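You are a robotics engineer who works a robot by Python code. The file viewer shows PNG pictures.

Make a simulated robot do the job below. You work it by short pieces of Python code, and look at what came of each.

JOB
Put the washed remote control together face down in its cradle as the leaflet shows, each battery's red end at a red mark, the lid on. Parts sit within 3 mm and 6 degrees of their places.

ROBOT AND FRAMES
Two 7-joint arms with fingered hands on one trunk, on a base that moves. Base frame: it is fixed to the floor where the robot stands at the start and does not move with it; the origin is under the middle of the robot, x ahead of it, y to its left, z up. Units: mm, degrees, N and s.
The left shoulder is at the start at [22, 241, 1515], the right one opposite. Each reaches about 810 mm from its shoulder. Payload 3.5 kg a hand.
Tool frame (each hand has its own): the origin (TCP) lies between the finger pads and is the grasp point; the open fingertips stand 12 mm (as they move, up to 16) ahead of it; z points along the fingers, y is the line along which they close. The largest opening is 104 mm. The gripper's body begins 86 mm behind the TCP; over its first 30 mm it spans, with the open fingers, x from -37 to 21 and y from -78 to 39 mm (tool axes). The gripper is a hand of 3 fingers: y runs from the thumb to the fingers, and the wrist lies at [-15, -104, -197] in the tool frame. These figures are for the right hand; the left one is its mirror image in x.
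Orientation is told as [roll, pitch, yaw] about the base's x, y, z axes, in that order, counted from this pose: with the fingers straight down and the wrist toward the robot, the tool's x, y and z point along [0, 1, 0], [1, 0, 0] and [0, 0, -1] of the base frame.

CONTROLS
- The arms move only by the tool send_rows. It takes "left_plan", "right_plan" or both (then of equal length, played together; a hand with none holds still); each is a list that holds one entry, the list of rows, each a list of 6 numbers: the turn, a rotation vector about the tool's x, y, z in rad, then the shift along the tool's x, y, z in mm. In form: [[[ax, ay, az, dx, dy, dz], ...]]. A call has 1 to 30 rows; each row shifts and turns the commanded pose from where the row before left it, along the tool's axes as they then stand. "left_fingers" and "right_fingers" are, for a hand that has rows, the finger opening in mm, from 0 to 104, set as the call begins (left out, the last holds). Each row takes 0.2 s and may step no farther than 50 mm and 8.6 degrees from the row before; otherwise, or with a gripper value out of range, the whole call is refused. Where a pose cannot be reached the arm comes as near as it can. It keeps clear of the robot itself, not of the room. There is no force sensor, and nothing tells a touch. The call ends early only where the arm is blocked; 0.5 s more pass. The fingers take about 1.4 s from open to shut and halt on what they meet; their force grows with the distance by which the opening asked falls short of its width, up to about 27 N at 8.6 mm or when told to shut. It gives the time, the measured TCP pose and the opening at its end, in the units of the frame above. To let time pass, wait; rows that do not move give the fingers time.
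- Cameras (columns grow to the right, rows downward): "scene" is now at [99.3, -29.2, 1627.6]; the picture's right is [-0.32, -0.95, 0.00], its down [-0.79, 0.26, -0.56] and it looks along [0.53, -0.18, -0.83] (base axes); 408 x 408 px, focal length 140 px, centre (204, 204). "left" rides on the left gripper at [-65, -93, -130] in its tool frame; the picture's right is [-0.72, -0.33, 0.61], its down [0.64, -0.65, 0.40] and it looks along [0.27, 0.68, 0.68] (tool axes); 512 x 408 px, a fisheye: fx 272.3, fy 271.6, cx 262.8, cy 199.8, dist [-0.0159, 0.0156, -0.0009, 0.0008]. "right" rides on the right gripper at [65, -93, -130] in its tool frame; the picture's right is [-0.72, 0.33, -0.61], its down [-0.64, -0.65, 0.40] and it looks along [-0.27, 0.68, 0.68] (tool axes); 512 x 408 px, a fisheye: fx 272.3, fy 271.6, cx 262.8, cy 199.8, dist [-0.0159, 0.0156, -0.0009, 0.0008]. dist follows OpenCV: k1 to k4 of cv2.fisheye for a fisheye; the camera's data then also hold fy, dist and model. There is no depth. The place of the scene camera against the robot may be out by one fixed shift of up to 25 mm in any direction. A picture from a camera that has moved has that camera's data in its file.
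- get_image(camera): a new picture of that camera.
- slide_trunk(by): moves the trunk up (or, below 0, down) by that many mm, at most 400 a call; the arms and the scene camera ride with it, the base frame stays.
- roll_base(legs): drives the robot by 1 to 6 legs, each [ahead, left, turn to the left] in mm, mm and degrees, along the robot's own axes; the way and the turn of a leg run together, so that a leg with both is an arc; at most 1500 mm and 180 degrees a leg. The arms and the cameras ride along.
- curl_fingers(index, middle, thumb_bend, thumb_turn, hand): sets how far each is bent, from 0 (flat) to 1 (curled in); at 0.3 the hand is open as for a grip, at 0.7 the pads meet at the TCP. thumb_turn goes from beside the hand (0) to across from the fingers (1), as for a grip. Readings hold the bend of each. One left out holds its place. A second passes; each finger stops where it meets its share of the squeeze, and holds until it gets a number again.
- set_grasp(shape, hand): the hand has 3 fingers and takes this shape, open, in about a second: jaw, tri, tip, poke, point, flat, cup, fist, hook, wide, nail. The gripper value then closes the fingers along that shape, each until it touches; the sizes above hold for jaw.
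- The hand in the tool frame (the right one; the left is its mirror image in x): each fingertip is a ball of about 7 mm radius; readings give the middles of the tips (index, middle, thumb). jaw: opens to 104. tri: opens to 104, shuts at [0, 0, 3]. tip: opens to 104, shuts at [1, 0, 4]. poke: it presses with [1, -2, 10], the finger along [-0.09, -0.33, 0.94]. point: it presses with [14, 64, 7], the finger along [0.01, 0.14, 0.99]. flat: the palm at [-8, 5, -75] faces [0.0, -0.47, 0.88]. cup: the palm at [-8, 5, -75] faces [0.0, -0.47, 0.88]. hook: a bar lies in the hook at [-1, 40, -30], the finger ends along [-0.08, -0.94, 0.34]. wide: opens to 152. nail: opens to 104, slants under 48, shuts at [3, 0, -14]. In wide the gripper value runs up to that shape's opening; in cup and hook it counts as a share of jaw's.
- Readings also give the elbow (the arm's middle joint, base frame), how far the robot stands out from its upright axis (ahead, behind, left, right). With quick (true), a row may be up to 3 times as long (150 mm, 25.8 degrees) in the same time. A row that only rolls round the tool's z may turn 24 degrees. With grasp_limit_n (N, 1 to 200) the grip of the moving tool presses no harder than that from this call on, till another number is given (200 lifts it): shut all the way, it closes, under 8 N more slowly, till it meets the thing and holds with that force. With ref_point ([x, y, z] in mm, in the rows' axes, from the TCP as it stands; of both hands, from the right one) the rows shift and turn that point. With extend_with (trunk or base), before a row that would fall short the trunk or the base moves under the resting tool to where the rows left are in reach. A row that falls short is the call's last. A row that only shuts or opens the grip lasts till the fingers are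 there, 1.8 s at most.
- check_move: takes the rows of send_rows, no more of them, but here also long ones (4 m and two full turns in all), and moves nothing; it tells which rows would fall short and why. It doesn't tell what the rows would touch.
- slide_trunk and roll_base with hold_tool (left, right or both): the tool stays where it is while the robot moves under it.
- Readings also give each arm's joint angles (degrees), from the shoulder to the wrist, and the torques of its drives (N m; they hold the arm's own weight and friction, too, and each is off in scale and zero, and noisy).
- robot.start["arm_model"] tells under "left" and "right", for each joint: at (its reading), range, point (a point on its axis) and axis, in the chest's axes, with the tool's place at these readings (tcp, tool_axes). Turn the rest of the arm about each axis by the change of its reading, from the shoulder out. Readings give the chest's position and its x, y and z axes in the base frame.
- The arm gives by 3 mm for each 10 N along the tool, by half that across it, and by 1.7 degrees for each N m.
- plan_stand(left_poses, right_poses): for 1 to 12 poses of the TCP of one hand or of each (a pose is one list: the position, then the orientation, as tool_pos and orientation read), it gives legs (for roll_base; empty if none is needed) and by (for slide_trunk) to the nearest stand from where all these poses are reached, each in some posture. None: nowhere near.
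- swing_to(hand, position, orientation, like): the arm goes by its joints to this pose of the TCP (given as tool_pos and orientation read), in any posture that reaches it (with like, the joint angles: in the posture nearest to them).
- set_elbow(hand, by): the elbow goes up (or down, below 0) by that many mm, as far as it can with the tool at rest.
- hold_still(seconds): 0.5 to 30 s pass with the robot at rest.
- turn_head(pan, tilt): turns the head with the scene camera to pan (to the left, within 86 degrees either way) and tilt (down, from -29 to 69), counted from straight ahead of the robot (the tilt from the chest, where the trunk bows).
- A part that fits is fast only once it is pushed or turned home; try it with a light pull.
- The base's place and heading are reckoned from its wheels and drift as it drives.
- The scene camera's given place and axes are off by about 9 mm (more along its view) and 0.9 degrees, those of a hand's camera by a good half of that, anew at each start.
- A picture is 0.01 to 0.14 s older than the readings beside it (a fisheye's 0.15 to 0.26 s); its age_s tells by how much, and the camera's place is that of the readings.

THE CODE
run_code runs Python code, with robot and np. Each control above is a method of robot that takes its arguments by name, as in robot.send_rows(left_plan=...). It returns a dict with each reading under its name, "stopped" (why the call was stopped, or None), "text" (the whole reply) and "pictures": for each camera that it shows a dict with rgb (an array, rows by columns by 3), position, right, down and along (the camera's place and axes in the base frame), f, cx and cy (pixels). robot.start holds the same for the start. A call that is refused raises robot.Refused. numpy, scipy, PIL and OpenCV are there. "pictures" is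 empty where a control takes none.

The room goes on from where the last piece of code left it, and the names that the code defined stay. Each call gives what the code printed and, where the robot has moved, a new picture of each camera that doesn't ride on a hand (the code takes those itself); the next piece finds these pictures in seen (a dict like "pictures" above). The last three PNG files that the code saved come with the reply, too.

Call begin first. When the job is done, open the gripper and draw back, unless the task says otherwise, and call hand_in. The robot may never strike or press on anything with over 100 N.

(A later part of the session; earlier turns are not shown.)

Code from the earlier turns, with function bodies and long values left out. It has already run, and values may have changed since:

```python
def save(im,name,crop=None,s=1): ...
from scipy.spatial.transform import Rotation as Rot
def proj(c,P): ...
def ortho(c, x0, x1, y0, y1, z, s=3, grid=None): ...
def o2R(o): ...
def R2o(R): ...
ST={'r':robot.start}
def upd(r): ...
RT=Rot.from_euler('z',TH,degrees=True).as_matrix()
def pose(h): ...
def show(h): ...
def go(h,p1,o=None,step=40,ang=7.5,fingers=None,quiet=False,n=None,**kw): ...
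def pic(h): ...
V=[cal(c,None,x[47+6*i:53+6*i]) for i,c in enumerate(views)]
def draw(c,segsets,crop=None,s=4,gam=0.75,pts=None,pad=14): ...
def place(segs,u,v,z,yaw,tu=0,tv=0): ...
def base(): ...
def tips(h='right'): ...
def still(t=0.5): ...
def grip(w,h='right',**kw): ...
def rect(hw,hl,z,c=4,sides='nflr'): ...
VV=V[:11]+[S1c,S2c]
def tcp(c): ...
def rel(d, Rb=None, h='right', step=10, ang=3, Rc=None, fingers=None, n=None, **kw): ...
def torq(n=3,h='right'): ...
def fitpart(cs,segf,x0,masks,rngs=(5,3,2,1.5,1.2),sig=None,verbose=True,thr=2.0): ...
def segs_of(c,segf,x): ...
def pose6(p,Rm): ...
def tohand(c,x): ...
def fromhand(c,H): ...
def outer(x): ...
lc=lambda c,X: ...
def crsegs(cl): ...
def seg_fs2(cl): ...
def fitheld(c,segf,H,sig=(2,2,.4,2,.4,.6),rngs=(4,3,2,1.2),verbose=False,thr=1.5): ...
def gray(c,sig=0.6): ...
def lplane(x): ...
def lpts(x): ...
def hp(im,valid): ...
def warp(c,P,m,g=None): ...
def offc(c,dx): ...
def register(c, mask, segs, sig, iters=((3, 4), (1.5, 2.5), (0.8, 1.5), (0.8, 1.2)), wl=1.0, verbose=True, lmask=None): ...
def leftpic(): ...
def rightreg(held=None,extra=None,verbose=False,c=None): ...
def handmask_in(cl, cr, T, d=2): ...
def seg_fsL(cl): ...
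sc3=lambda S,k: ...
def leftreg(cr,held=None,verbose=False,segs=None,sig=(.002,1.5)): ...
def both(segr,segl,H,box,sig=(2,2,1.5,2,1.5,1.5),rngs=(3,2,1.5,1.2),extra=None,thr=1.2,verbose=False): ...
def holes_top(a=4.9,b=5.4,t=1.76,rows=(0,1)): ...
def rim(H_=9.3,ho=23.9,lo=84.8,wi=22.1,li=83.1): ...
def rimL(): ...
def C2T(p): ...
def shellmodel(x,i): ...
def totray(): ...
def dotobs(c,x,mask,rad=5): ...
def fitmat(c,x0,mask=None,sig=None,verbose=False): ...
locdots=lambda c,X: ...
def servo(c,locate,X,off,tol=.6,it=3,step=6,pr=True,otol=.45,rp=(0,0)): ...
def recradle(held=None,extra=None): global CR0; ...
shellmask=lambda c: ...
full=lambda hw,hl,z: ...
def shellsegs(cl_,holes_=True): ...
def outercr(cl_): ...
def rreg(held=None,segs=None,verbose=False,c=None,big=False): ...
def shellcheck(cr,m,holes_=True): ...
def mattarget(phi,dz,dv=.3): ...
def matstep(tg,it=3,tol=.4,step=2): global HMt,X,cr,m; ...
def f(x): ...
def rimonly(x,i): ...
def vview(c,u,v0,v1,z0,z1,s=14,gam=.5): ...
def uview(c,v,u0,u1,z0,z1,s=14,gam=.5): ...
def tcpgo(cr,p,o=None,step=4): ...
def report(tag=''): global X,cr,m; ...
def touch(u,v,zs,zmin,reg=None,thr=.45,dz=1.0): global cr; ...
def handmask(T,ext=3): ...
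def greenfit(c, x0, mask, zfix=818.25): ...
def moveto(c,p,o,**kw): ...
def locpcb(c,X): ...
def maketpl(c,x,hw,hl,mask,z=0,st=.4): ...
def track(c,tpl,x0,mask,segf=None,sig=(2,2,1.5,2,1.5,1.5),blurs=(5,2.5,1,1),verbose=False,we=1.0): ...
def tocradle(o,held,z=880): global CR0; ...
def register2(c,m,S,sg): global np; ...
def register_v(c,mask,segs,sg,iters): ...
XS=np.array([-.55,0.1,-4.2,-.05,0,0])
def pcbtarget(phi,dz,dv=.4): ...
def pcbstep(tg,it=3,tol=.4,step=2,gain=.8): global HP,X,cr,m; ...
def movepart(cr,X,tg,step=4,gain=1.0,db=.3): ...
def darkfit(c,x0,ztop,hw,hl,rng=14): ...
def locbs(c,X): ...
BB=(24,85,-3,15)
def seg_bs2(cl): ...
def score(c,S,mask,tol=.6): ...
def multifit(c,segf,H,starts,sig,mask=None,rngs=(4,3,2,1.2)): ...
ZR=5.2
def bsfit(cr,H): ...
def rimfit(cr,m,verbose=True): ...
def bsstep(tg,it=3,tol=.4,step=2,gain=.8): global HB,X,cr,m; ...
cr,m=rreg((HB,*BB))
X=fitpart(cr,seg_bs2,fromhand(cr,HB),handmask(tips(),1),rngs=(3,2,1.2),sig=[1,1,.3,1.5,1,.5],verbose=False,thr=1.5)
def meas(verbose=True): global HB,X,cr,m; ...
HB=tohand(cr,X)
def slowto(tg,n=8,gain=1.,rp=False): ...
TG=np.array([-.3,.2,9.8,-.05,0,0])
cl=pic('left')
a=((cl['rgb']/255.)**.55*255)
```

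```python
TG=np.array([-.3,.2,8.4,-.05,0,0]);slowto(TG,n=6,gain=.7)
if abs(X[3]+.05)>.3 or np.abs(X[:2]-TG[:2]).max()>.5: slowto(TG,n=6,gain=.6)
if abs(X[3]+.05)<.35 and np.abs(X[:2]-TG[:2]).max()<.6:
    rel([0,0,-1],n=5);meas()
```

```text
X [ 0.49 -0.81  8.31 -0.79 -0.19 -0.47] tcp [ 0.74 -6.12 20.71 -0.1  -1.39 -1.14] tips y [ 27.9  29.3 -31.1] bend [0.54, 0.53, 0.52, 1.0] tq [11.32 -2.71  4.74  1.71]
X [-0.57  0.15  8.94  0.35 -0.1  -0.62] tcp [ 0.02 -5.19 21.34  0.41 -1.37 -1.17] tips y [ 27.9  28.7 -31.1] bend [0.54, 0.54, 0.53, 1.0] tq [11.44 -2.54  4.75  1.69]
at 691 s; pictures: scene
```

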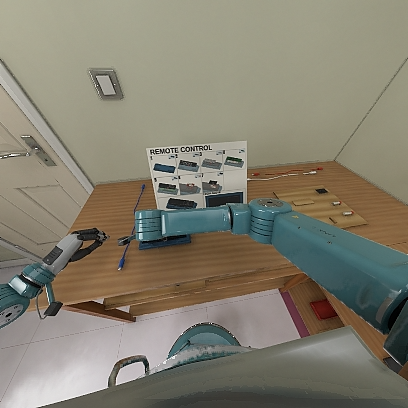

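```python
for k in range(3):
    rel([0,0,-.8],n=4);meas()
    if ST['r']['right_joint torques'][0]<10.6: break
```

```text
X [-0.33  0.24  7.52  0.28 -0.33 -0.89] tcp [-0.01 -5.13 20.09  0.44 -1.34 -1.22] tips y [ 27.9  28.7 -31.1] bend [0.54, 0.54, 0.53, 1.0] tq [11.36 -2.66  4.75  1.74]
X [-0.24  0.24  7.48  0.26 -0.35 -0.91] tcp [ 0.06 -5.14 20.08  0.43 -1.34 -1.23] tips y [ 27.9  28.7 -31.1] bend [0.54, 0.54, 0.53, 1.0] tq [11.36 -2.69  4.74  1.75]
X [-0.05  0.28  6.2   0.17 -0.29 -1.18] tcp [ 0.05 -5.14 18.89  0.38 -1.35 -1.25] tips y [ 27.9  28.7 -31.1] bend [0.54, 0.54, 0.53, 1.0] tq [11.25 -2.68  4.75  1.77]
at 695 s; pictures: scene
```

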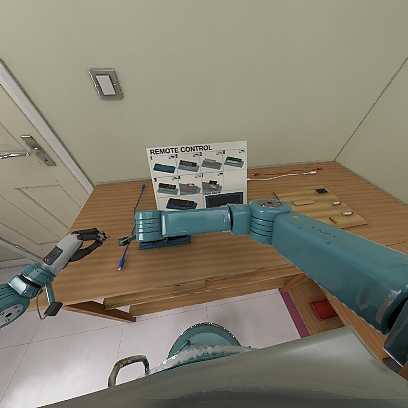

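```python
for k in range(5):
    rel([0,0,-.8],n=4);meas()
    if ST['r']['right_joint torques'][0]<10.4: break
save(draw(cr,[segs_of(cr,seg_bs2,X),outercr(cr['position']),place(rect(24,84.9,0,5),XS[0],XS[1],ZR,XS[3])],s=4,gam=.55),'r1.png')
cl=pic('left');a=((cl['rgb']/255.)**.55*255);save(a,'l.png',(350,110,512,290),6)
```

```text
X [-1.42  0.38  6.08  0.31 -0.18 -0.76] tcp [-0.94 -4.95 18.53  0.39 -1.38 -1.21] tips y [ 27.9  28.7 -31.1] bend [0.54, 0.54, 0.53, 1.0] tq [11.34 -2.8   4.74  1.84]
X [ 0.15  0.8   5.31 -0.04 -0.84 -0.92] tcp [-0.07 -4.7  18.31  0.41 -1.38 -1.07] tips y [ 27.9  28.7 -31.1] bend [0.54, 0.53, 0.53, 1.0] tq [10.98 -2.74  4.58  1.73]
X [-1.21  0.41  5.42 -0.06 -0.03  0.03] tcp [-1.01 -5.35 17.7   0.44 -1.34 -1.15] tips y [ 28.9  28.7 -29.9] bend [0.53, 0.53, 0.53, 1.0] tq [ 9.82 -2.31  3.71  1.49]
at 699 s; pictures: scene, r1.png, l.png
```

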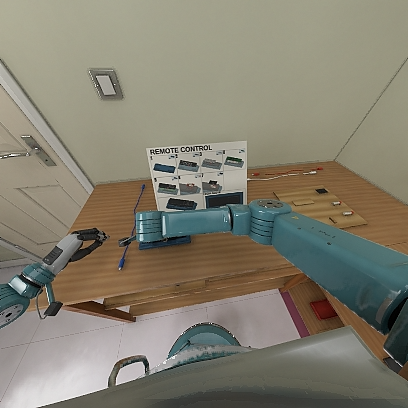

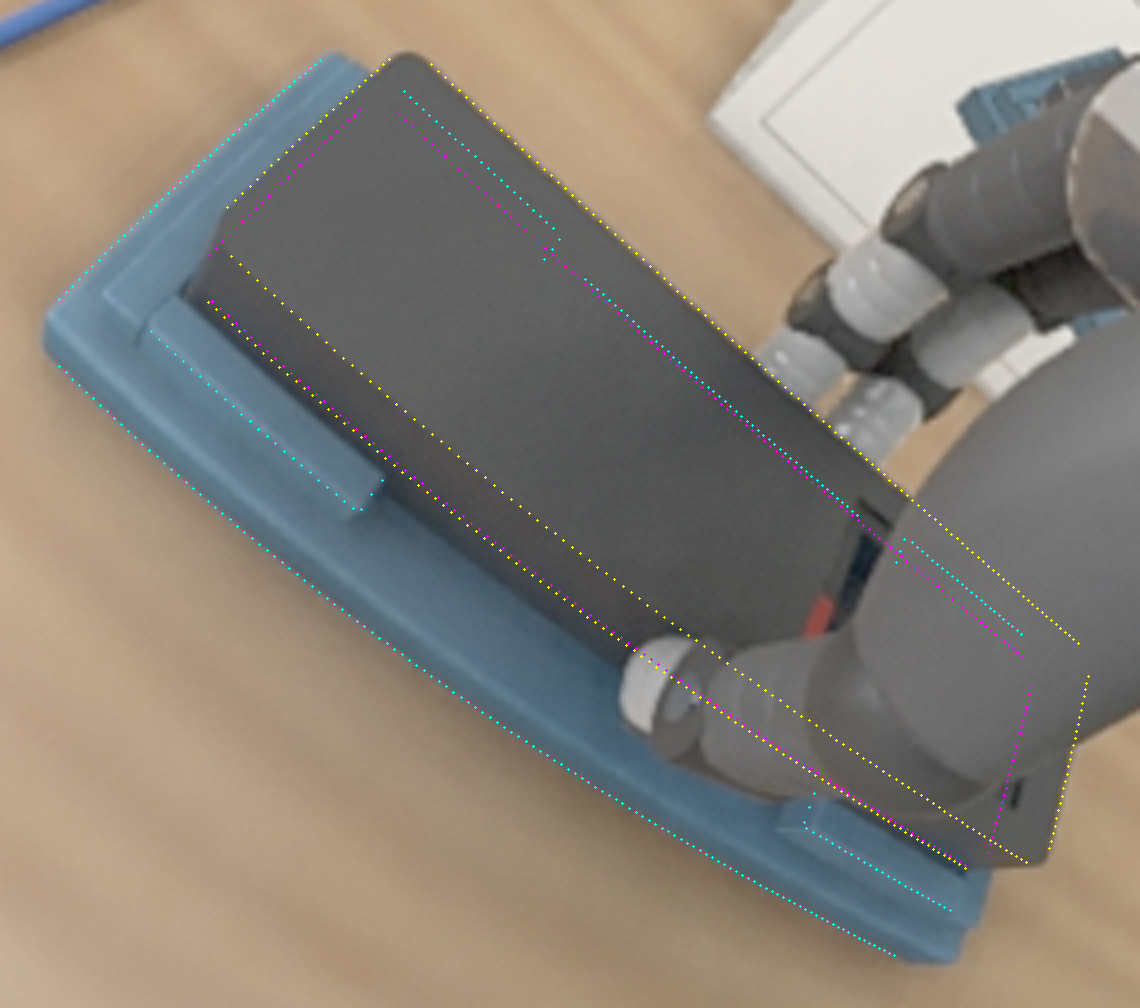

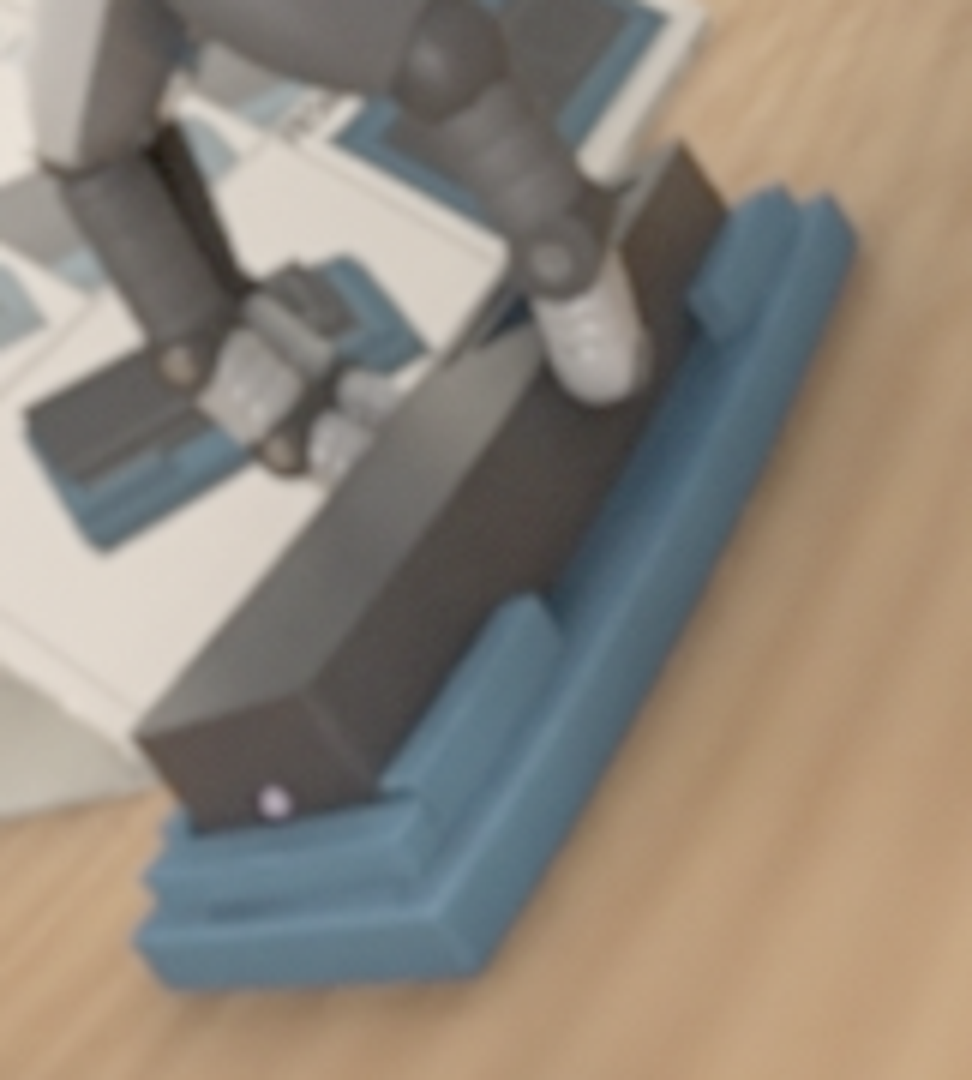

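```python
rel([0.5,0,.5],n=3)
grip(62)
TOPZ=24.2
rel([0,0,25],step=6)
cr,m=rreg();Xb=fitpart(cr,seg_bs2,np.array([-.5,.3,5.3,-.05,0,0]),handmask(tips(),1),rngs=(2,1.5,1.2),sig=[1,1,.3,1,.5,.5],verbose=False,thr=1.5);print(Xb.round(2))
show('right')
save(draw(cr,[segs_of(cr,seg_bs2,Xb),outercr(cr['position'])],s=4,gam=.55),'r1.png')
cl=pic('left');a=((cl['rgb']/255.)**.55*255);save(a,'l.png',(350,110,512,290),6)
```

```text
grip 62 -> 61.2 [[5.9, 36.2, 4.1], [-10.7, 37.9, 4.0], [0.2, -39.1, 3.6]] [0.47, 0.46, 0.47, 1.0]
[ 0.6   0.67  5.06  0.16  0.09 -0.05]
right p [619.4  41.  866. ] o [-1.3 -1.2 -0.7] w 61.2 q [72.9, -0.9, -84.4, 90.4, 25.7, -94.9, 85.0] elb [ 476. -242. 1048.] t 703.9 stopped None
at 704 s; pictures: scene, r1.png, l.png
```

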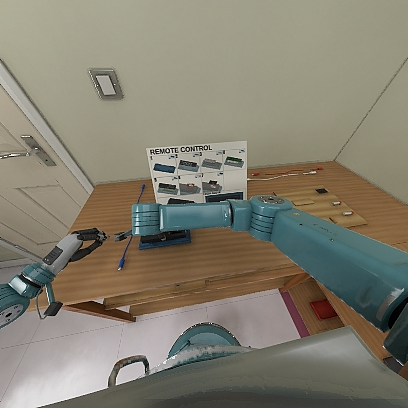

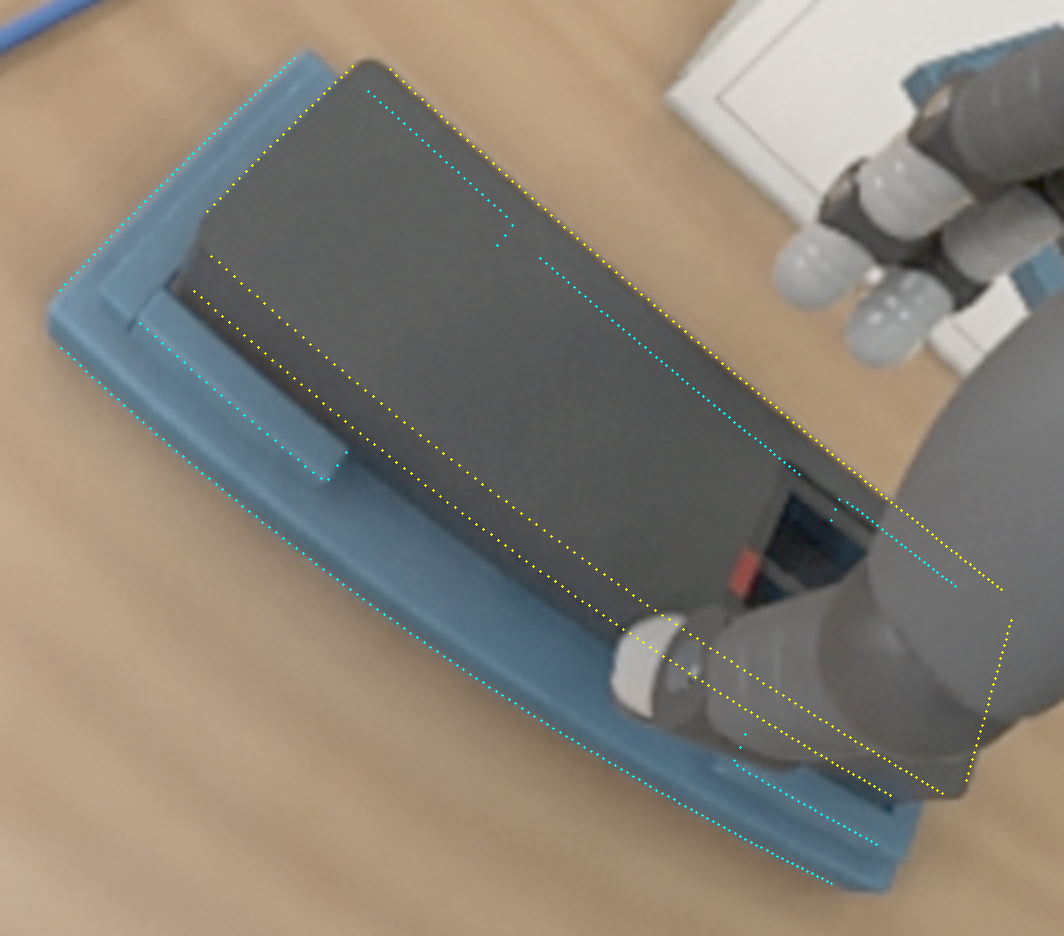

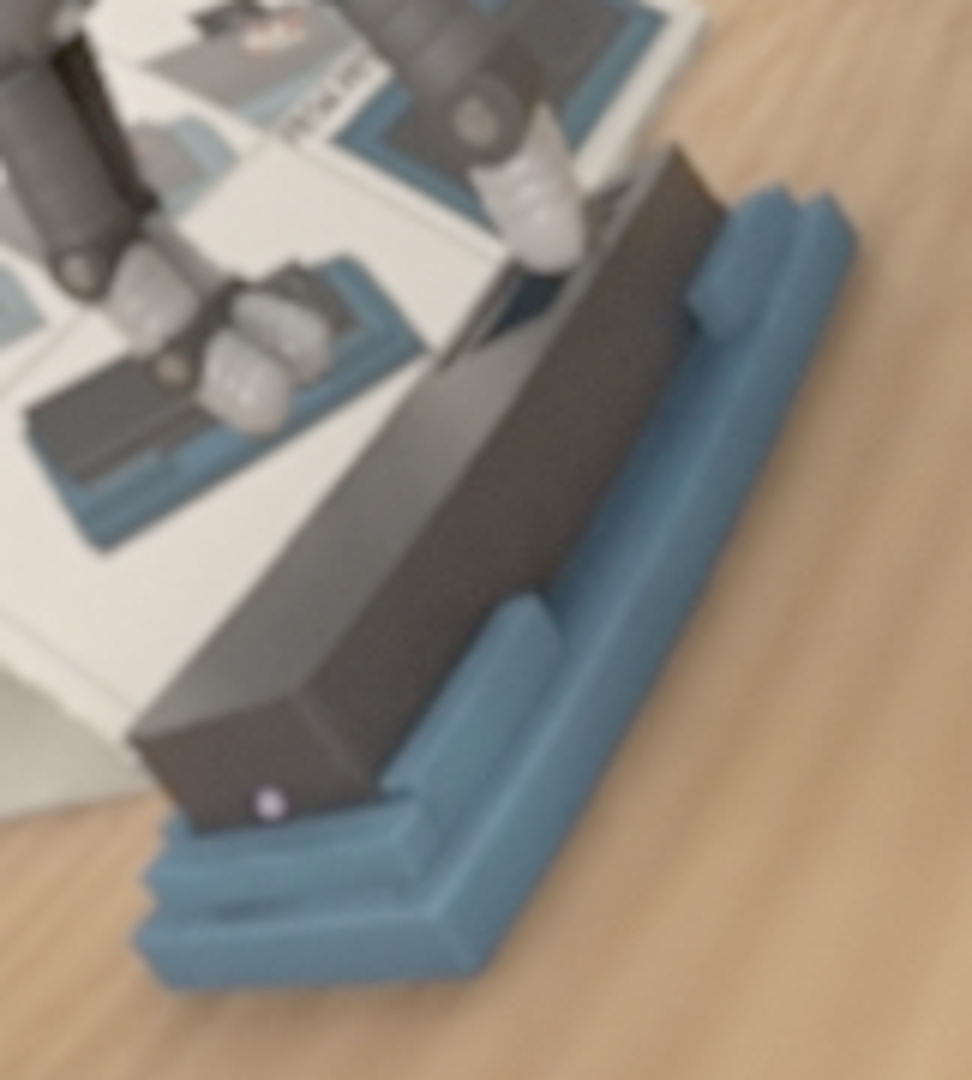

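```python
rel([0,0,8],step=8)
grip(0,grasp_limit_n=200)
def press(u,v,ztop,F=18,zs=4,o=None,dz=1.5,maxd=9):
    global cr
    cr=rreg()[0];tcpgo(cr,[u,v,ztop+11.4+12],o,step=12);cr=rreg()[0];tcpgo(cr,[u,v,ztop+11.4+zs],step=4);cr=rreg()[0];t0=torq(1);log=[];d=0
    while d<zs+maxd:
        rel([0,0,-dz],n=2);d+=dz;cr=rreg()[0];tq=ST['r']['right_joint torques'];f=(t0[0]-tq[0])/.4;log.append((round(tcp(cr)[0][2]-11.4,2),round(f,1)))
        if f>F: break
    print('press',tcp(cr)[0].round(2),log,tips().tolist());still(.5)
    rel([0,0,14],step=4)
press(0.3,5,19.9)
press(0.3,62,19.9)
cr,m=rreg();Xb=fitpart(cr,seg_bs2,np.array([0,.3,5.2,-.05,0,0]),handmask(tips(),1),rngs=(2,1.5,1.2),sig=[1,1,.3,1,.5,.5],verbose=False,thr=1.5);print(Xb.round(2))
cl=pic('left');a=((cl['rgb']/255.)**.55*255);save(a,'l.png',(350,110,512,290),6)
```

```text
grip 0 -> 0.0 [[7.4, 2.4, 3.6], [-10.3, 1.0, 2.6], [-1.6, -1.7, 1.2]] [0.71, 0.72, 0.72, 1.0]
press [ 2.12  5.61 30.72] [(np.float64(22.26), np.float64(-0.2)), (np.float64(21.69), np.float64(0.0)), (np.float64(20.61), np.float64(0.2)), (np.float64(19.9), np.float64(3.3)), (np.float64(19.67), np.float64(8.1)), (np.float64(19.3), np.float64(10.8)), (np.float64(19.28), np.float64(13.5)), (np.float64(19.22), np.float64(15.8)), (np.float64(19.32), np.float64(17.8))] [[6.6, 1.0, 1.9], [-10.3, 1.0, 2.6], [-1.5, -1.8, 1.3]]
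press [ 1.85 63.03 30.96] [(np.float64(23.75), np.float64(0.3)), (np.float64(22.26), np.float64(0.1)), (np.float64(20.26), np.float64(1.1)), (np.float64(19.74), np.float64(3.0)), (np.float64(19.86), np.float64(5.1)), (np.float64(19.89), np.float64(7.1)), (np.float64(19.81), np.float64(9.1)), (np.float64(19.68), np.float64(13.3)), (np.float64(19.56), np.float64(15.2))] [[5.7, -0.2, 3.0], [-10.3, 1.0, 2.6], [-2.1, -2.2, 0.6]]
[-0.53  1.66  5.46 -0.09 -0.19  0.3 ]
at 740 s; pictures: scene, l.png
```

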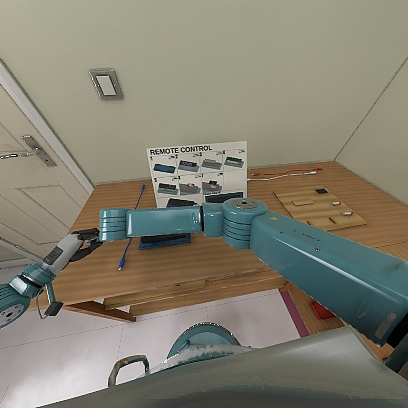

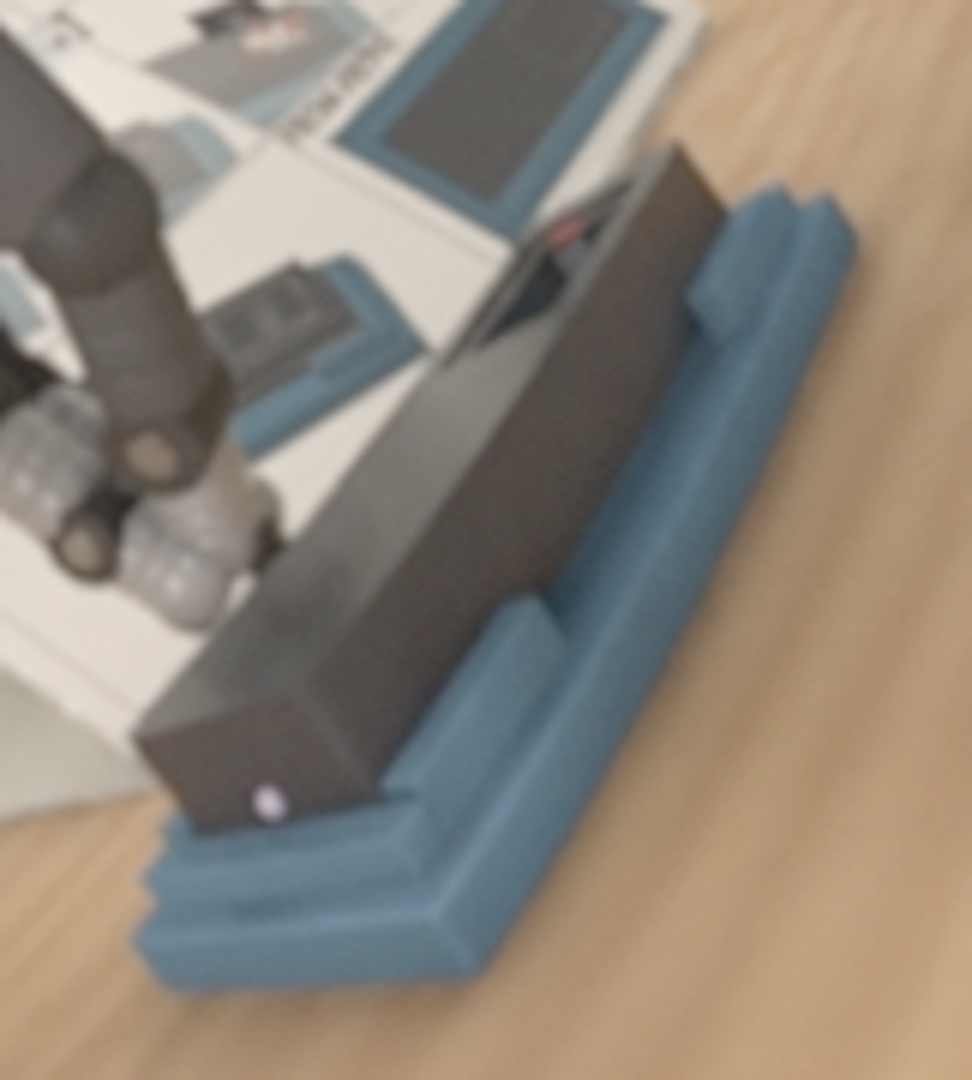

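```python
BV=[]
rel([0,0,20],step=10)
for p,o in [((630,-60,872),(0,0,0)),((660,-100,872),(0,0,0)),((660,-130,860),(0,0,10)),((655,-50,880),(0,0,-10))]:
    go('right',p,o,step=20)
    cr,m=rreg(big=True);BV.append((cr,m));print(cr['position'].round(1))
ims=[]
for c_,m_ in BV:
    im=ortho(c_,-35,35,-95,0,20,s=7,grid=10);ims.append(((im/255.)**.6*255).astype(np.uint8))
save(np.vstack([np.hstack(ims[:2]),np.hstack(ims[2:])]),'bay.png')
save(np.hstack([BV[1][0]['rgb'],BV[2][0]['rgb']]),'r1.png',None,1.5)
```

```text
right p [631.4 -61.6 870.9] o [-0.2 -0.2  0.4] w 0.0 q [75.3, 19.4, -84.3, 106.3, 31.1, -89.8, 83.1] elb [ 476. -352. 1061.] t 743.6 stopped None
[-74.5 -44.2 180.1]
right p [ 661.  -100.6  873.3] o [ 0.3  0.2 -0.1] w 0.0 q [76.4, 25.4, -83.1, 104.5, 33.9, -83.9, 78.6] elb [ 468. -386. 1072.] t 745.1 stopped None
[-43.3 -83.  182.7]
right p [ 659.1 -131.6  859.9] o [-0.  -0.3 10.1] w 0.0 q [75.1, 33.6, -83.8, 107.4, 35.2, -73.1, 68.1] elb [ 450. -421. 1067.] t 746.5 stopped None
[ -54.  -129.4  168.6]
right p [654.6 -47.8 877.9] o [-0.3  0.2 -9.7] w 0.0 q [76.2, 12.4, -82.4, 96.9, 31.4, -95.2, 88.2] elb [ 486. -313. 1062.] t 748.5 stopped None
[-39.3 -14.8 187. ]
at 749 s; pictures: scene, bay.png, r1.png
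```

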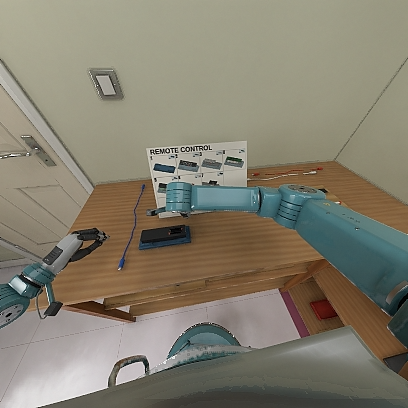

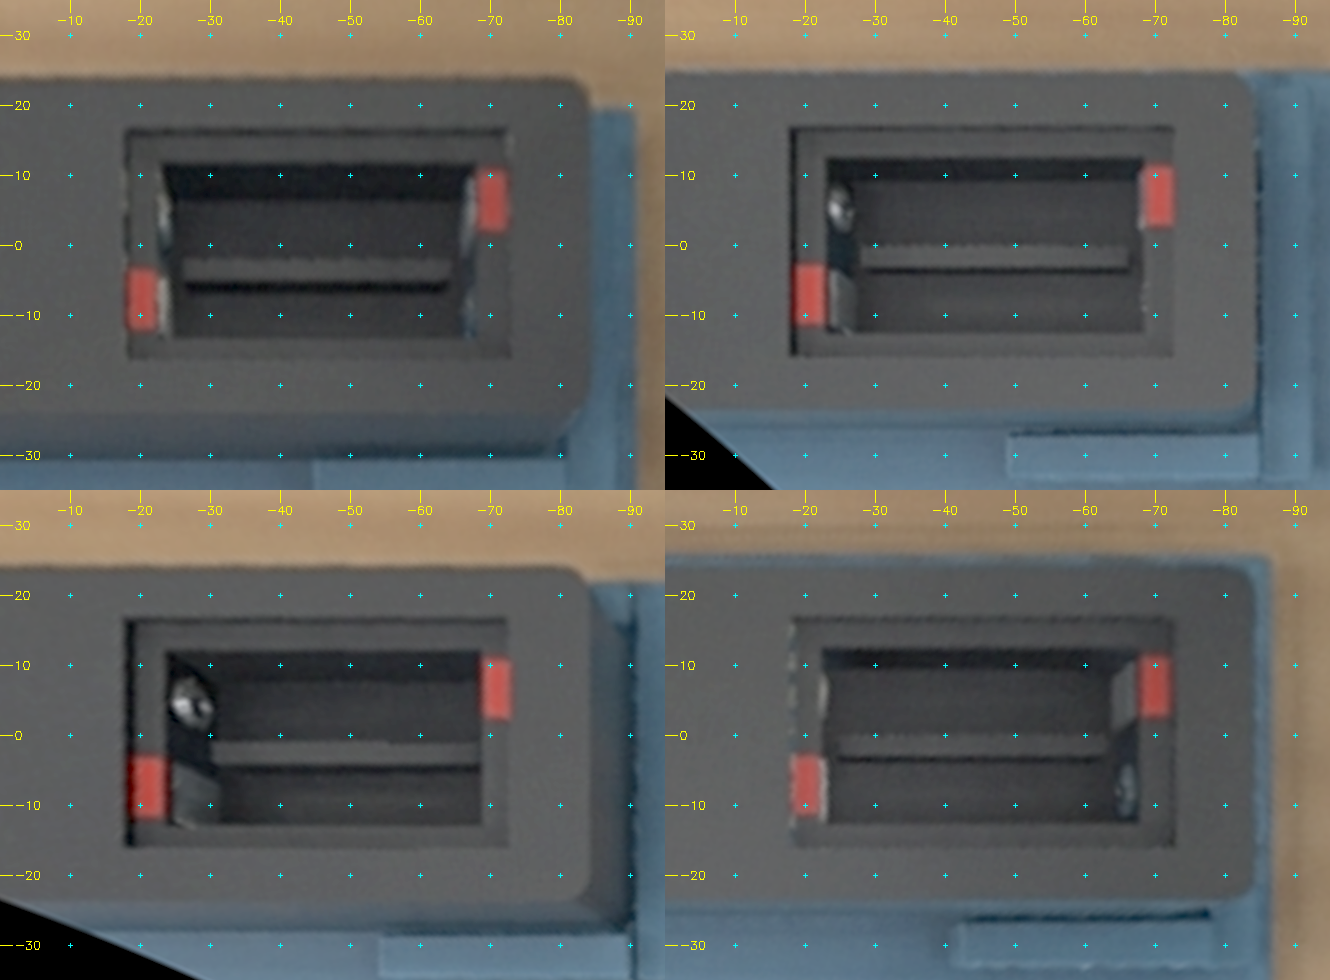

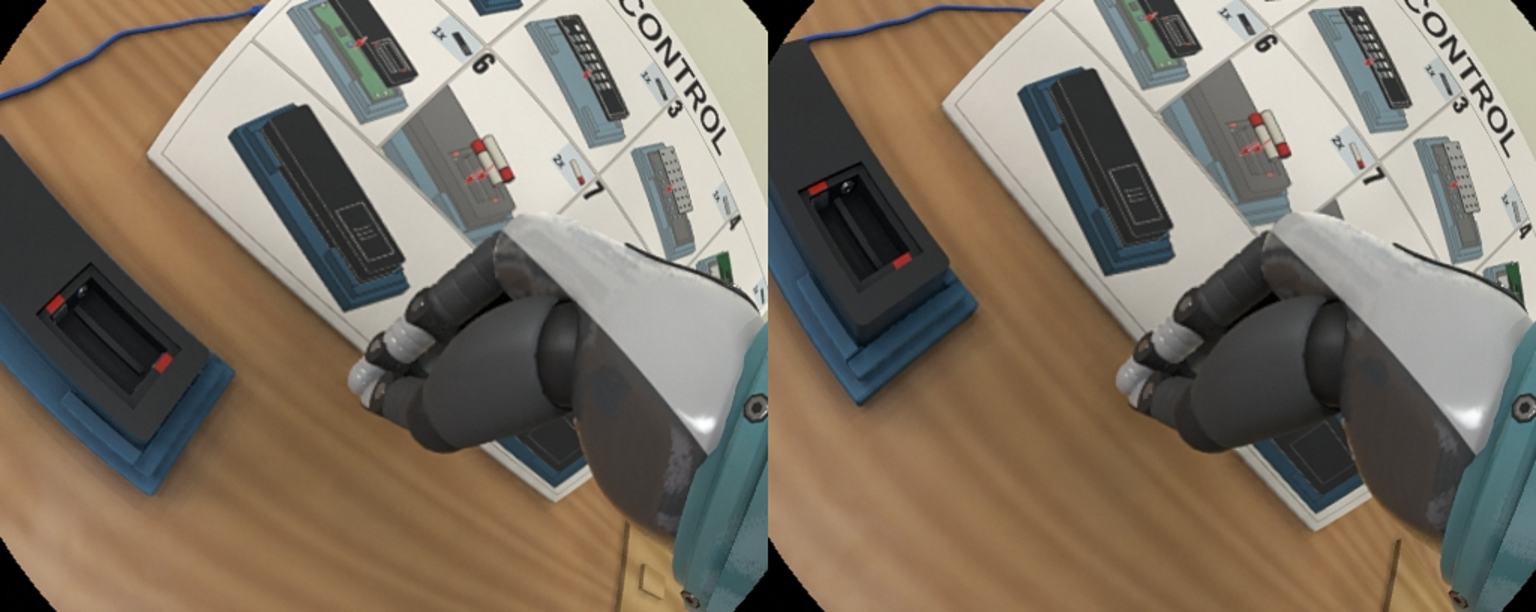

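```python
am=robot.start['arm_model']['right'];print(am.keys() if isinstance(am,dict) else am)
for k,v in am.items(): print(k,v)
def ps(poses,h='right'):
    L=[[float(v) for v in RT@np.array(p,float)]+[float(v) for v in R2o(RT@o2R(o))] for p,o in poses]
    r=robot.plan_stand(**{h+'_poses':L});return r['text'] if r else None
print(base())
for nm,p in (('cradle',(611,1,848)),('tray',(596,-773,820))):
    for yw in (180,150,120,90,-90,-120):
        print(nm,yw,ps([(p,(0,0,yw))]))
print(len(V),len(VV))
```

```text
dict_keys(['at', 'range', 'point', 'axis', 'slides', 'tcp', 'tool_axes'])
at [-26.42, 42.32, 4.69, 115.75, 28.85, -50.19, 17.99]
range [[-66.0, 170.0], [-23.0, 147.0], [-147.0, 147.0], [2.0, 144.0], [-164.0, 164.0], [-115.0, 115.0], [-172.0, 172.0]]
point [[20.0, -173.5, 0.0], [20.0, -240.5, 0.0], [-9.8, -301.4, -59.9], [-52.9, -445.3, -211.0], [36.4, -442.3, -239.1], [219.8, -397.2, -251.8], [253.1, -397.2, -295.6]]
axis [[0.0, -1.0, 0.0], [-0.8956, 0.0, 0.4449], [-0.329, -0.6733, -0.6622], [0.2253, -0.7369, 0.6374], [0.9689, 0.2381, -0.0672], [0.2466, -0.9507, 0.1878], [0.6056, -0.0001, -0.7958]]
slides [False, False, False, False, False, False, False]
tcp [325.2, -382.2, -448.6]
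tool_axes [[-0.0009, 1.0, -0.0008], [1.0, 0.0009, 0.0047], [0.0047, -0.0008, -1.0]]
[127.99405842 -37.51161166  -0.3       ]
cradle 180 legs: [[75.0, 75.0, 0.0]]
by: -100.0
cradle 150 legs: [[75.0, 0.0, 0.0]]
by: -100.0
cradle 120 legs: [[75.0, 0.0, 0.0]]
by: 0.0
cradle 90 legs: []
by: -100.0
cradle -90 legs: [[75.0, 75.0, 0.0]]
by: 0.0
cradle -120 legs: [[75.0, 75.0, 0.0]]
by: -100.0
tray 180 legs: [[150.0, -225.0, 0.0]]
by: 0.0
tray 150 legs: [[75.0, -300.0, 0.0]]
by: -100.0
tray 120 legs: [[75.0, -300.0, 0.0]]
by: -100.0
tray 90 legs: [[75.0, -300.0, 0.0]]
by: -100.0
tray -90 legs: [[75.0, -75.0, 0.0]]
by: 0.0
tray -120 legs: [[75.0, -75.0, 0.0]]
by: -100.0
22 13
at 749 s; pictures: scene
```

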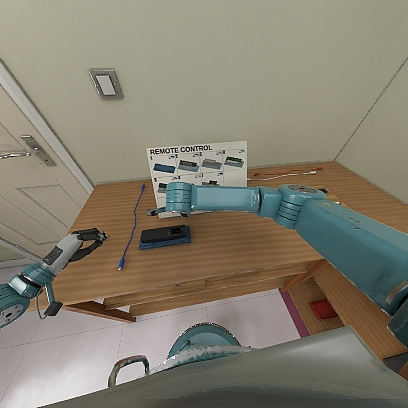

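```python
r=ST['r'];print({k:v for k,v in r.items() if k not in('text','pictures')})
ims=[]
print([ (i,np.round(c_['position']).tolist()) for i,c_ in enumerate(VV)])
sc=sorted(range(len(VV)),key=lambda i:np.linalg.norm(VV[i]['position']-[628,-773,815]))
for i in sc[:6]:
    ims.append(ortho(VV[i],575,685,-810,-735,815,s=5,grid=10))
print(sc[:6])
save(np.vstack([np.hstack(ims[:3]),np.hstack(ims[3:])]),'bat.png')
```

```text
{'stopped': None, 'time': 749.0, 'left_tool_pos': [537.6, 336.8, 899.2], 'left_orientation': [-0.2, -49.7, -24.2], 'left_width': 0.0, 'left_shape': 'jaw', 'left_bend': [0.7, 0.72, 0.74, 1.0], 'left_fingertips': [[-7.8, 2.4, 4.2], [7.8, 0.1, 2.6], [-1.5, -0.9, 1.2]], 'left_joint angles': [-10.2, 70.9, -16.7, 116.8, 48.9, 18.4, 6.0], 'left_joint torques': [4.49, 8.37, 4.73, 2.65, 0.1, 0.89, 0.09], 'left_elbow': [104.2, 512.9, 1065.7], 'right_tool_pos': [651.7, 78.1, 877.8], 'right_orientation': [-0.3, 0.2, 1.4], 'right_width': 0.0, 'right_shape': 'jaw', 'right_bend': [0.71, 0.72, 0.73, 1.0], 'right_fingertips': [[6.1, 0.6, 2.9], [-10.3, 1.0, 2.6], [-1.9, -2.0, 1.1]], 'right_joint angles': [76.2, 12.4, -82.5, 97.0, 31.3, -95.1, 88.2], 'right_joint torques': [12.03, -0.69, 5.08, 1.39, -0.6, -0.01, 0.19], 'right_elbow': [537.1, -214.2, 1062.2], 'trunk travel left (down, up)': [-272.0, 482.0], 'robot x, y, heading': [132.8, -12.4, 10.7], 'stands out': [565.0, 240.0, 597.0, 333.0], 'chest position': [189.6, -0.8, 1177.7], 'chest axes': [[0.971, 0.1851, -0.1513], [-0.1873, 0.9823, 0.0], [0.1486, 0.0283, 0.9885]], 'head pan, tilt': [-10.0, 45.0]}
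[(0, [571.0, -532.0, 1110.0]), (1, [601.0, -635.0, 1061.0]), (2, [637.0, -688.0, 1051.0]), (3, [525.0, -663.0, 1043.0]), (4, [595.0, -581.0, 1042.0]), (5, [611.0, -628.0, 1042.0]), (6, [614.0, -533.0, 1020.0]), (7, [644.0, -681.0, 1073.0]), (8, [505.0, -616.0, 1001.0]), (9, [670.0, -613.0, 1035.0]), (10, [635.0, -617.0, 1035.0]), (11, [483.0, -658.0, 923.0]), (12, [654.0, -455.0, 935.0])]
[11, 2, 5, 10, 8, 3]
at 749 s; pictures: bat.png
```

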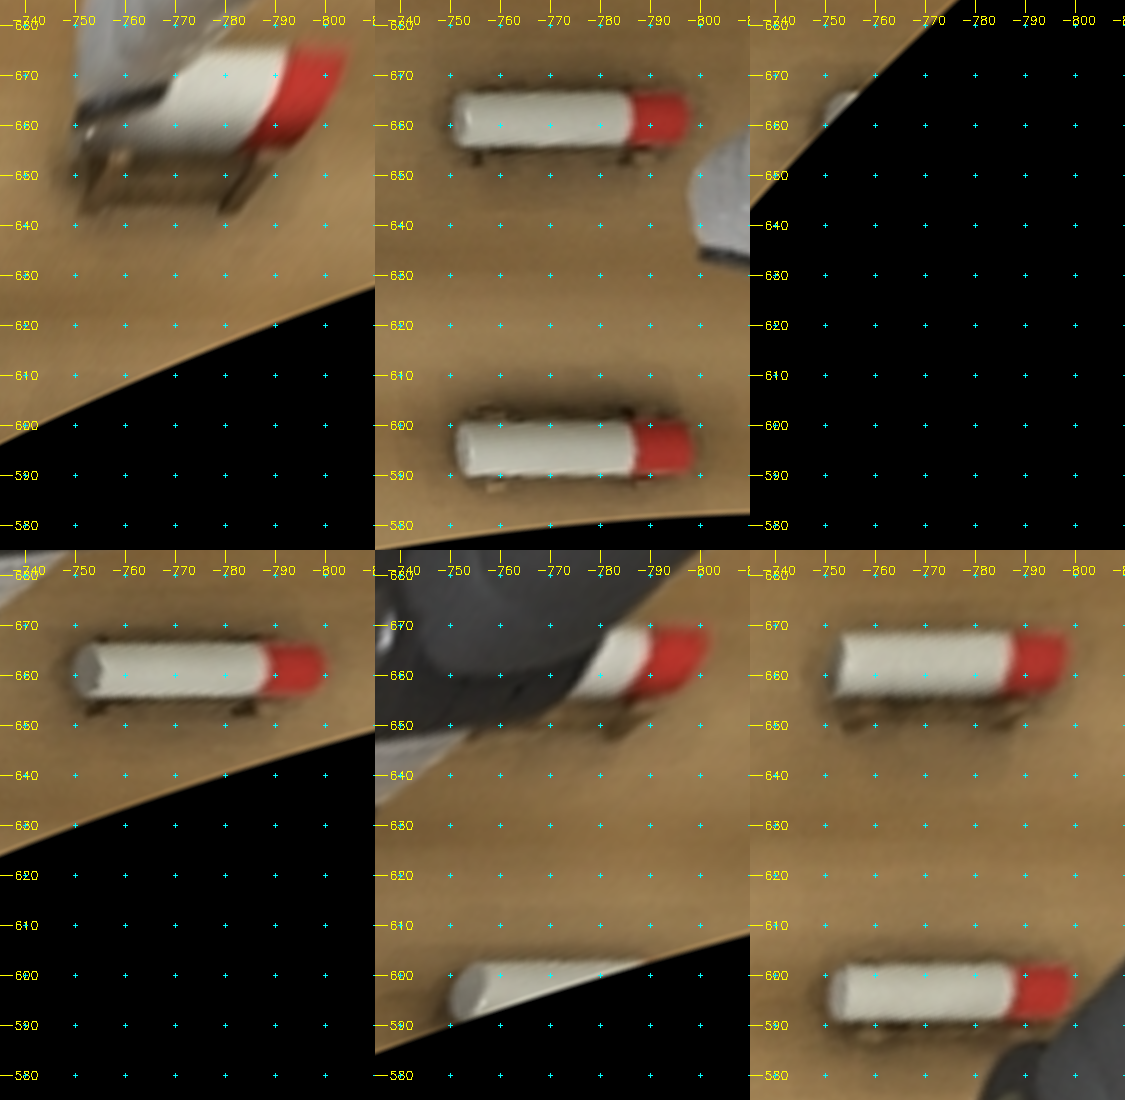

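```python
from scipy.optimize import least_squares
AM=robot.start['arm_model']
def fk(q,h='right',full=False):
    a=AM[h];Rm=np.eye(3);t=np.zeros(3);P=[]
    for i in range(7):
        p=np.array(a['point'][i]);P.append(Rm@p+t)
        Ri=Rot.from_rotvec(np.radians(q[i]-a['at'][i])*np.array(a['axis'][i])/np.linalg.norm(a['axis'][i])).as_matrix()
        t=t+Rm@(p-Ri@p);Rm=Rm@Ri
    out=Rm@np.array(a['tcp'])+t,Rm@np.array(a['tool_axes']).T
    return (*out,np.array(P)) if full else out
def chestT():
    r=ST['r'];return RT.T@np.array(r['chest position']),RT.T@np.array(r['chest axes']).T
def fkT(q,h='right',ch=None):
    cp,cR=ch or chestT();p,Rr,P=fk(q,h,True);return cp+cR@p,cR@Rr,cp+P@cR.T
print(fkT(ST['r']['right_joint angles'])[0],pose('right')[0],chestT()[0],base())
def ik(p,Rb,q0,h='right',ch=None,mar=8):
    lo,hi=np.array(AM[h]['range']).T;mid=(lo+hi)/2;hw=(hi-lo)/2
    def f(q):
        a,b,_=fkT(q,h,ch);return np.r_[a-p,Rot.from_matrix(b@Rb.T).as_rotvec()*300,2*((q-mid)/hw)**5]
    s=least_squares(f,np.clip(q0,lo+1,hi-1),bounds=(lo,hi),max_nfev=60)
    return s.x,np.linalg.norm(f(s.x)[:6]),np.min(hw-np.abs(s.x-mid))
rng=np.random.default_rng(0)
def ikbest(p,Rb,h='right',ch=None,n=8,extra=[]):
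    lo,hi=np.array(AM[h]['range']).T;out=[]
    for q0 in list(extra)+[rng.uniform(lo,hi) for _ in range(n)]:
        q,e,mg=ik(np.array(p,float),Rb,np.array(q0,float),h,ch)
        if e<1.5: out.append((mg,q))
    out.sort(key=lambda t:-t[0]);return out
import time;t0=time.time()
b=base()
for du in (467,420,370):
    for dv in (-500,-400,-300,-200,-100,0):
        o_=ikbest([b[0]+du,b[1]+dv,825],o2R([0,0,180]),n=5)
        print(du,dv,[(round(mg),q.round().astype(int).tolist(),fkT(q)[2][3].round().tolist()) for mg,q in o_[:1]])
print(time.time()-t0)
sc_=pic('scene');save(sc_,'s.png',(0,140,408,408),3)
```

```text
[654.38971217 -47.23967277 878.66091795] [654.62861799 -47.68513926 877.8       ] [ 185.96386679  -36.96268727 1177.7       ] [127.99405842 -37.51161166  -0.3       ]
467 -500 [(15, [86, 10, 104, 33, -118, -100, 137], [488.0, -357.0, 1102.0])]
467 -400 [(14, [94, -9, 118, 57, 51, 91, -41], [505.0, -258.0, 1139.0])]
467 -300 [(19, [94, 34, -115, 65, -64, 96, 27], [468.0, -424.0, 1143.0])]
467 -200 [(21, [93, 23, -113, 65, -60, 94, 37], [491.0, -370.0, 1137.0])]
467 -100 [(21, [91, 8, -112, 55, -57, 94, 43], [503.0, -293.0, 1126.0])]
467 0 [(9, [86, -14, -106, 28, -60, 101, 41], [483.0, -181.0, 1102.0])]
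420 -500 [(23, [87, 0, 104, 59, -119, -92, 123], [499.0, -305.0, 1108.0])]
420 -400 [(10, [100, -13, 125, 75, 47, 80, -47], [505.0, -234.0, 1167.0])]
420 -300 [(22, [94, 42, -113, 82, -67, 93, 36], [443.0, -462.0, 1145.0])]
420 -200 [(25, [93, 30, -111, 82, -63, 90, 47], [476.0, -407.0, 1137.0])]
420 -100 [(24, [89, 16, -104, 74, 116, -91, -125], [496.0, -335.0, 1115.0])]
420 0 [(21, [88, -2, -106, 57, -58, 91, 56], [499.0, -238.0, 1113.0])]
370 -500 [(19, [92, -4, 111, 77, 56, 81, -64], [504.0, -283.0, 1130.0])]
370 -400 [(19, [94, 60, -113, 90, -74, 96, 28], [376.0, -526.0, 1150.0])]
370 -300 [(0, [115, -22, 147, 97, 40, 65, -37], [486.0, -179.0, 1232.0])]
370 -200 [(27, [91, 37, -109, 97, -67, 88, 55], [459.0, -437.0, 1131.0])]
370 -100 []
370 0 [(27, [85, 4, -101, 75, 115, -88, -112], [498.0, -271.0, 1097.0])]
10.30000925064087
at 749 s; pictures: s.png
```

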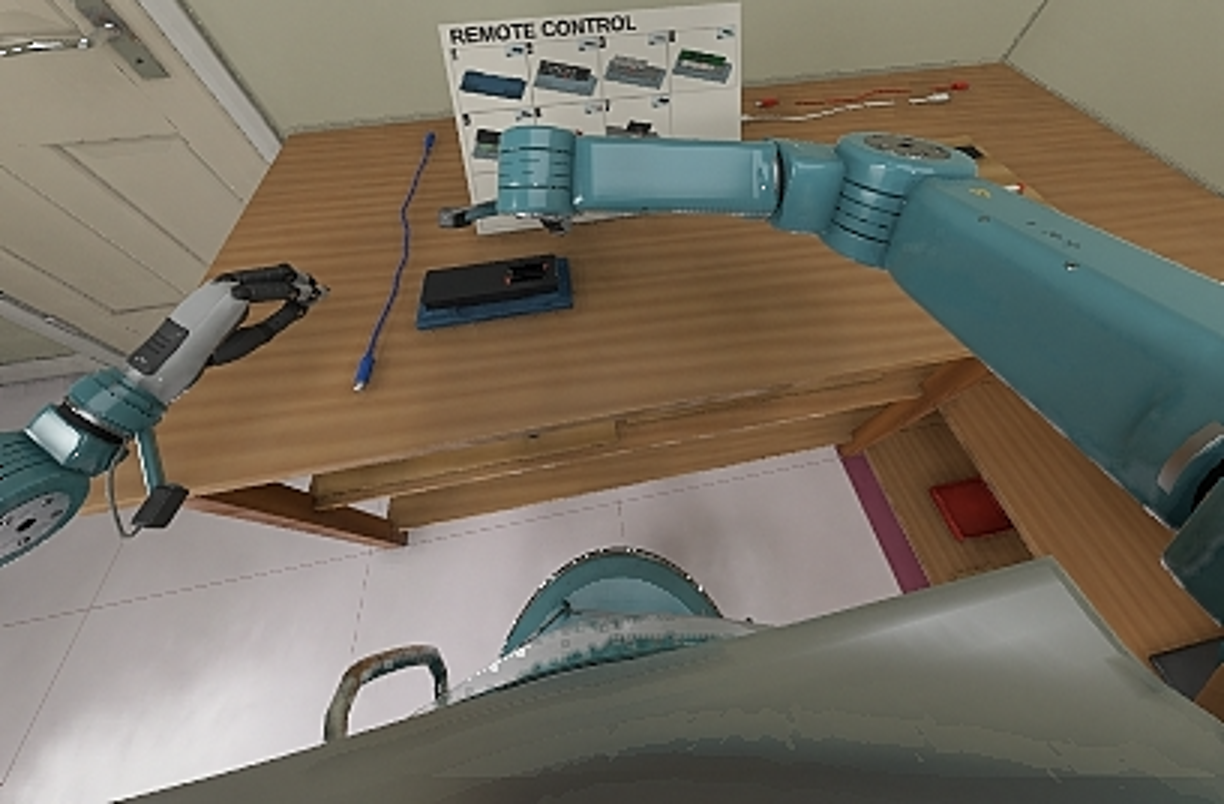

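```python
ims=[]
for c_,m_ in BV:
    im=ortho(c_,-20,20,-78,-13,18,s=11,grid=5);ims.append((np.clip(im/255.*1.6,0,1)**.8*255).astype(np.uint8))
save(np.vstack([np.hstack(ims[:2]),np.hstack(ims[2:])]),'bay.png')
def redblobs(c,thr=25):
    a=np.asarray(c['rgb']).astype(float);w=np.clip(a[...,0]-1.0*a[...,1]-(a[...,1]-a[...,2])*1.0,0,None);return w
def redc(c,P,r=9):
    w=redblobs(c);q=proj(c,np.array(P,float));yy,xx=np.mgrid[:w.shape[0],:w.shape[1]];k=np.hypot(xx-q[0],yy-q[1])<r*1.7;w=np.clip(w-.25*w[k].max(),0,.5*w[k].max())*k
    return np.array([(w*xx).sum(),(w*yy).sum()])/w.sum()
for P in ((7,-70.3,18.3),(-7,-20.3,18.3)):
    uv=[redc(c_,P) for c_,m_ in BV]
    s=least_squares(lambda x:np.concatenate([proj(c_,x)-q for (c_,m_),q in zip(BV,uv)]),P);print(s.x.round(2),s.fun.round(2))
```

```text
[  7.19 -70.48  18.55] [ 0.1  -0.34 -0.27  0.24  0.12  0.09  0.04  0.01]
[ -6.92 -20.14  18.43] [ 0.27 -0.15 -0.14  0.21  0.03  0.01 -0.17 -0.03]
at 749 s; pictures: bay.png
```

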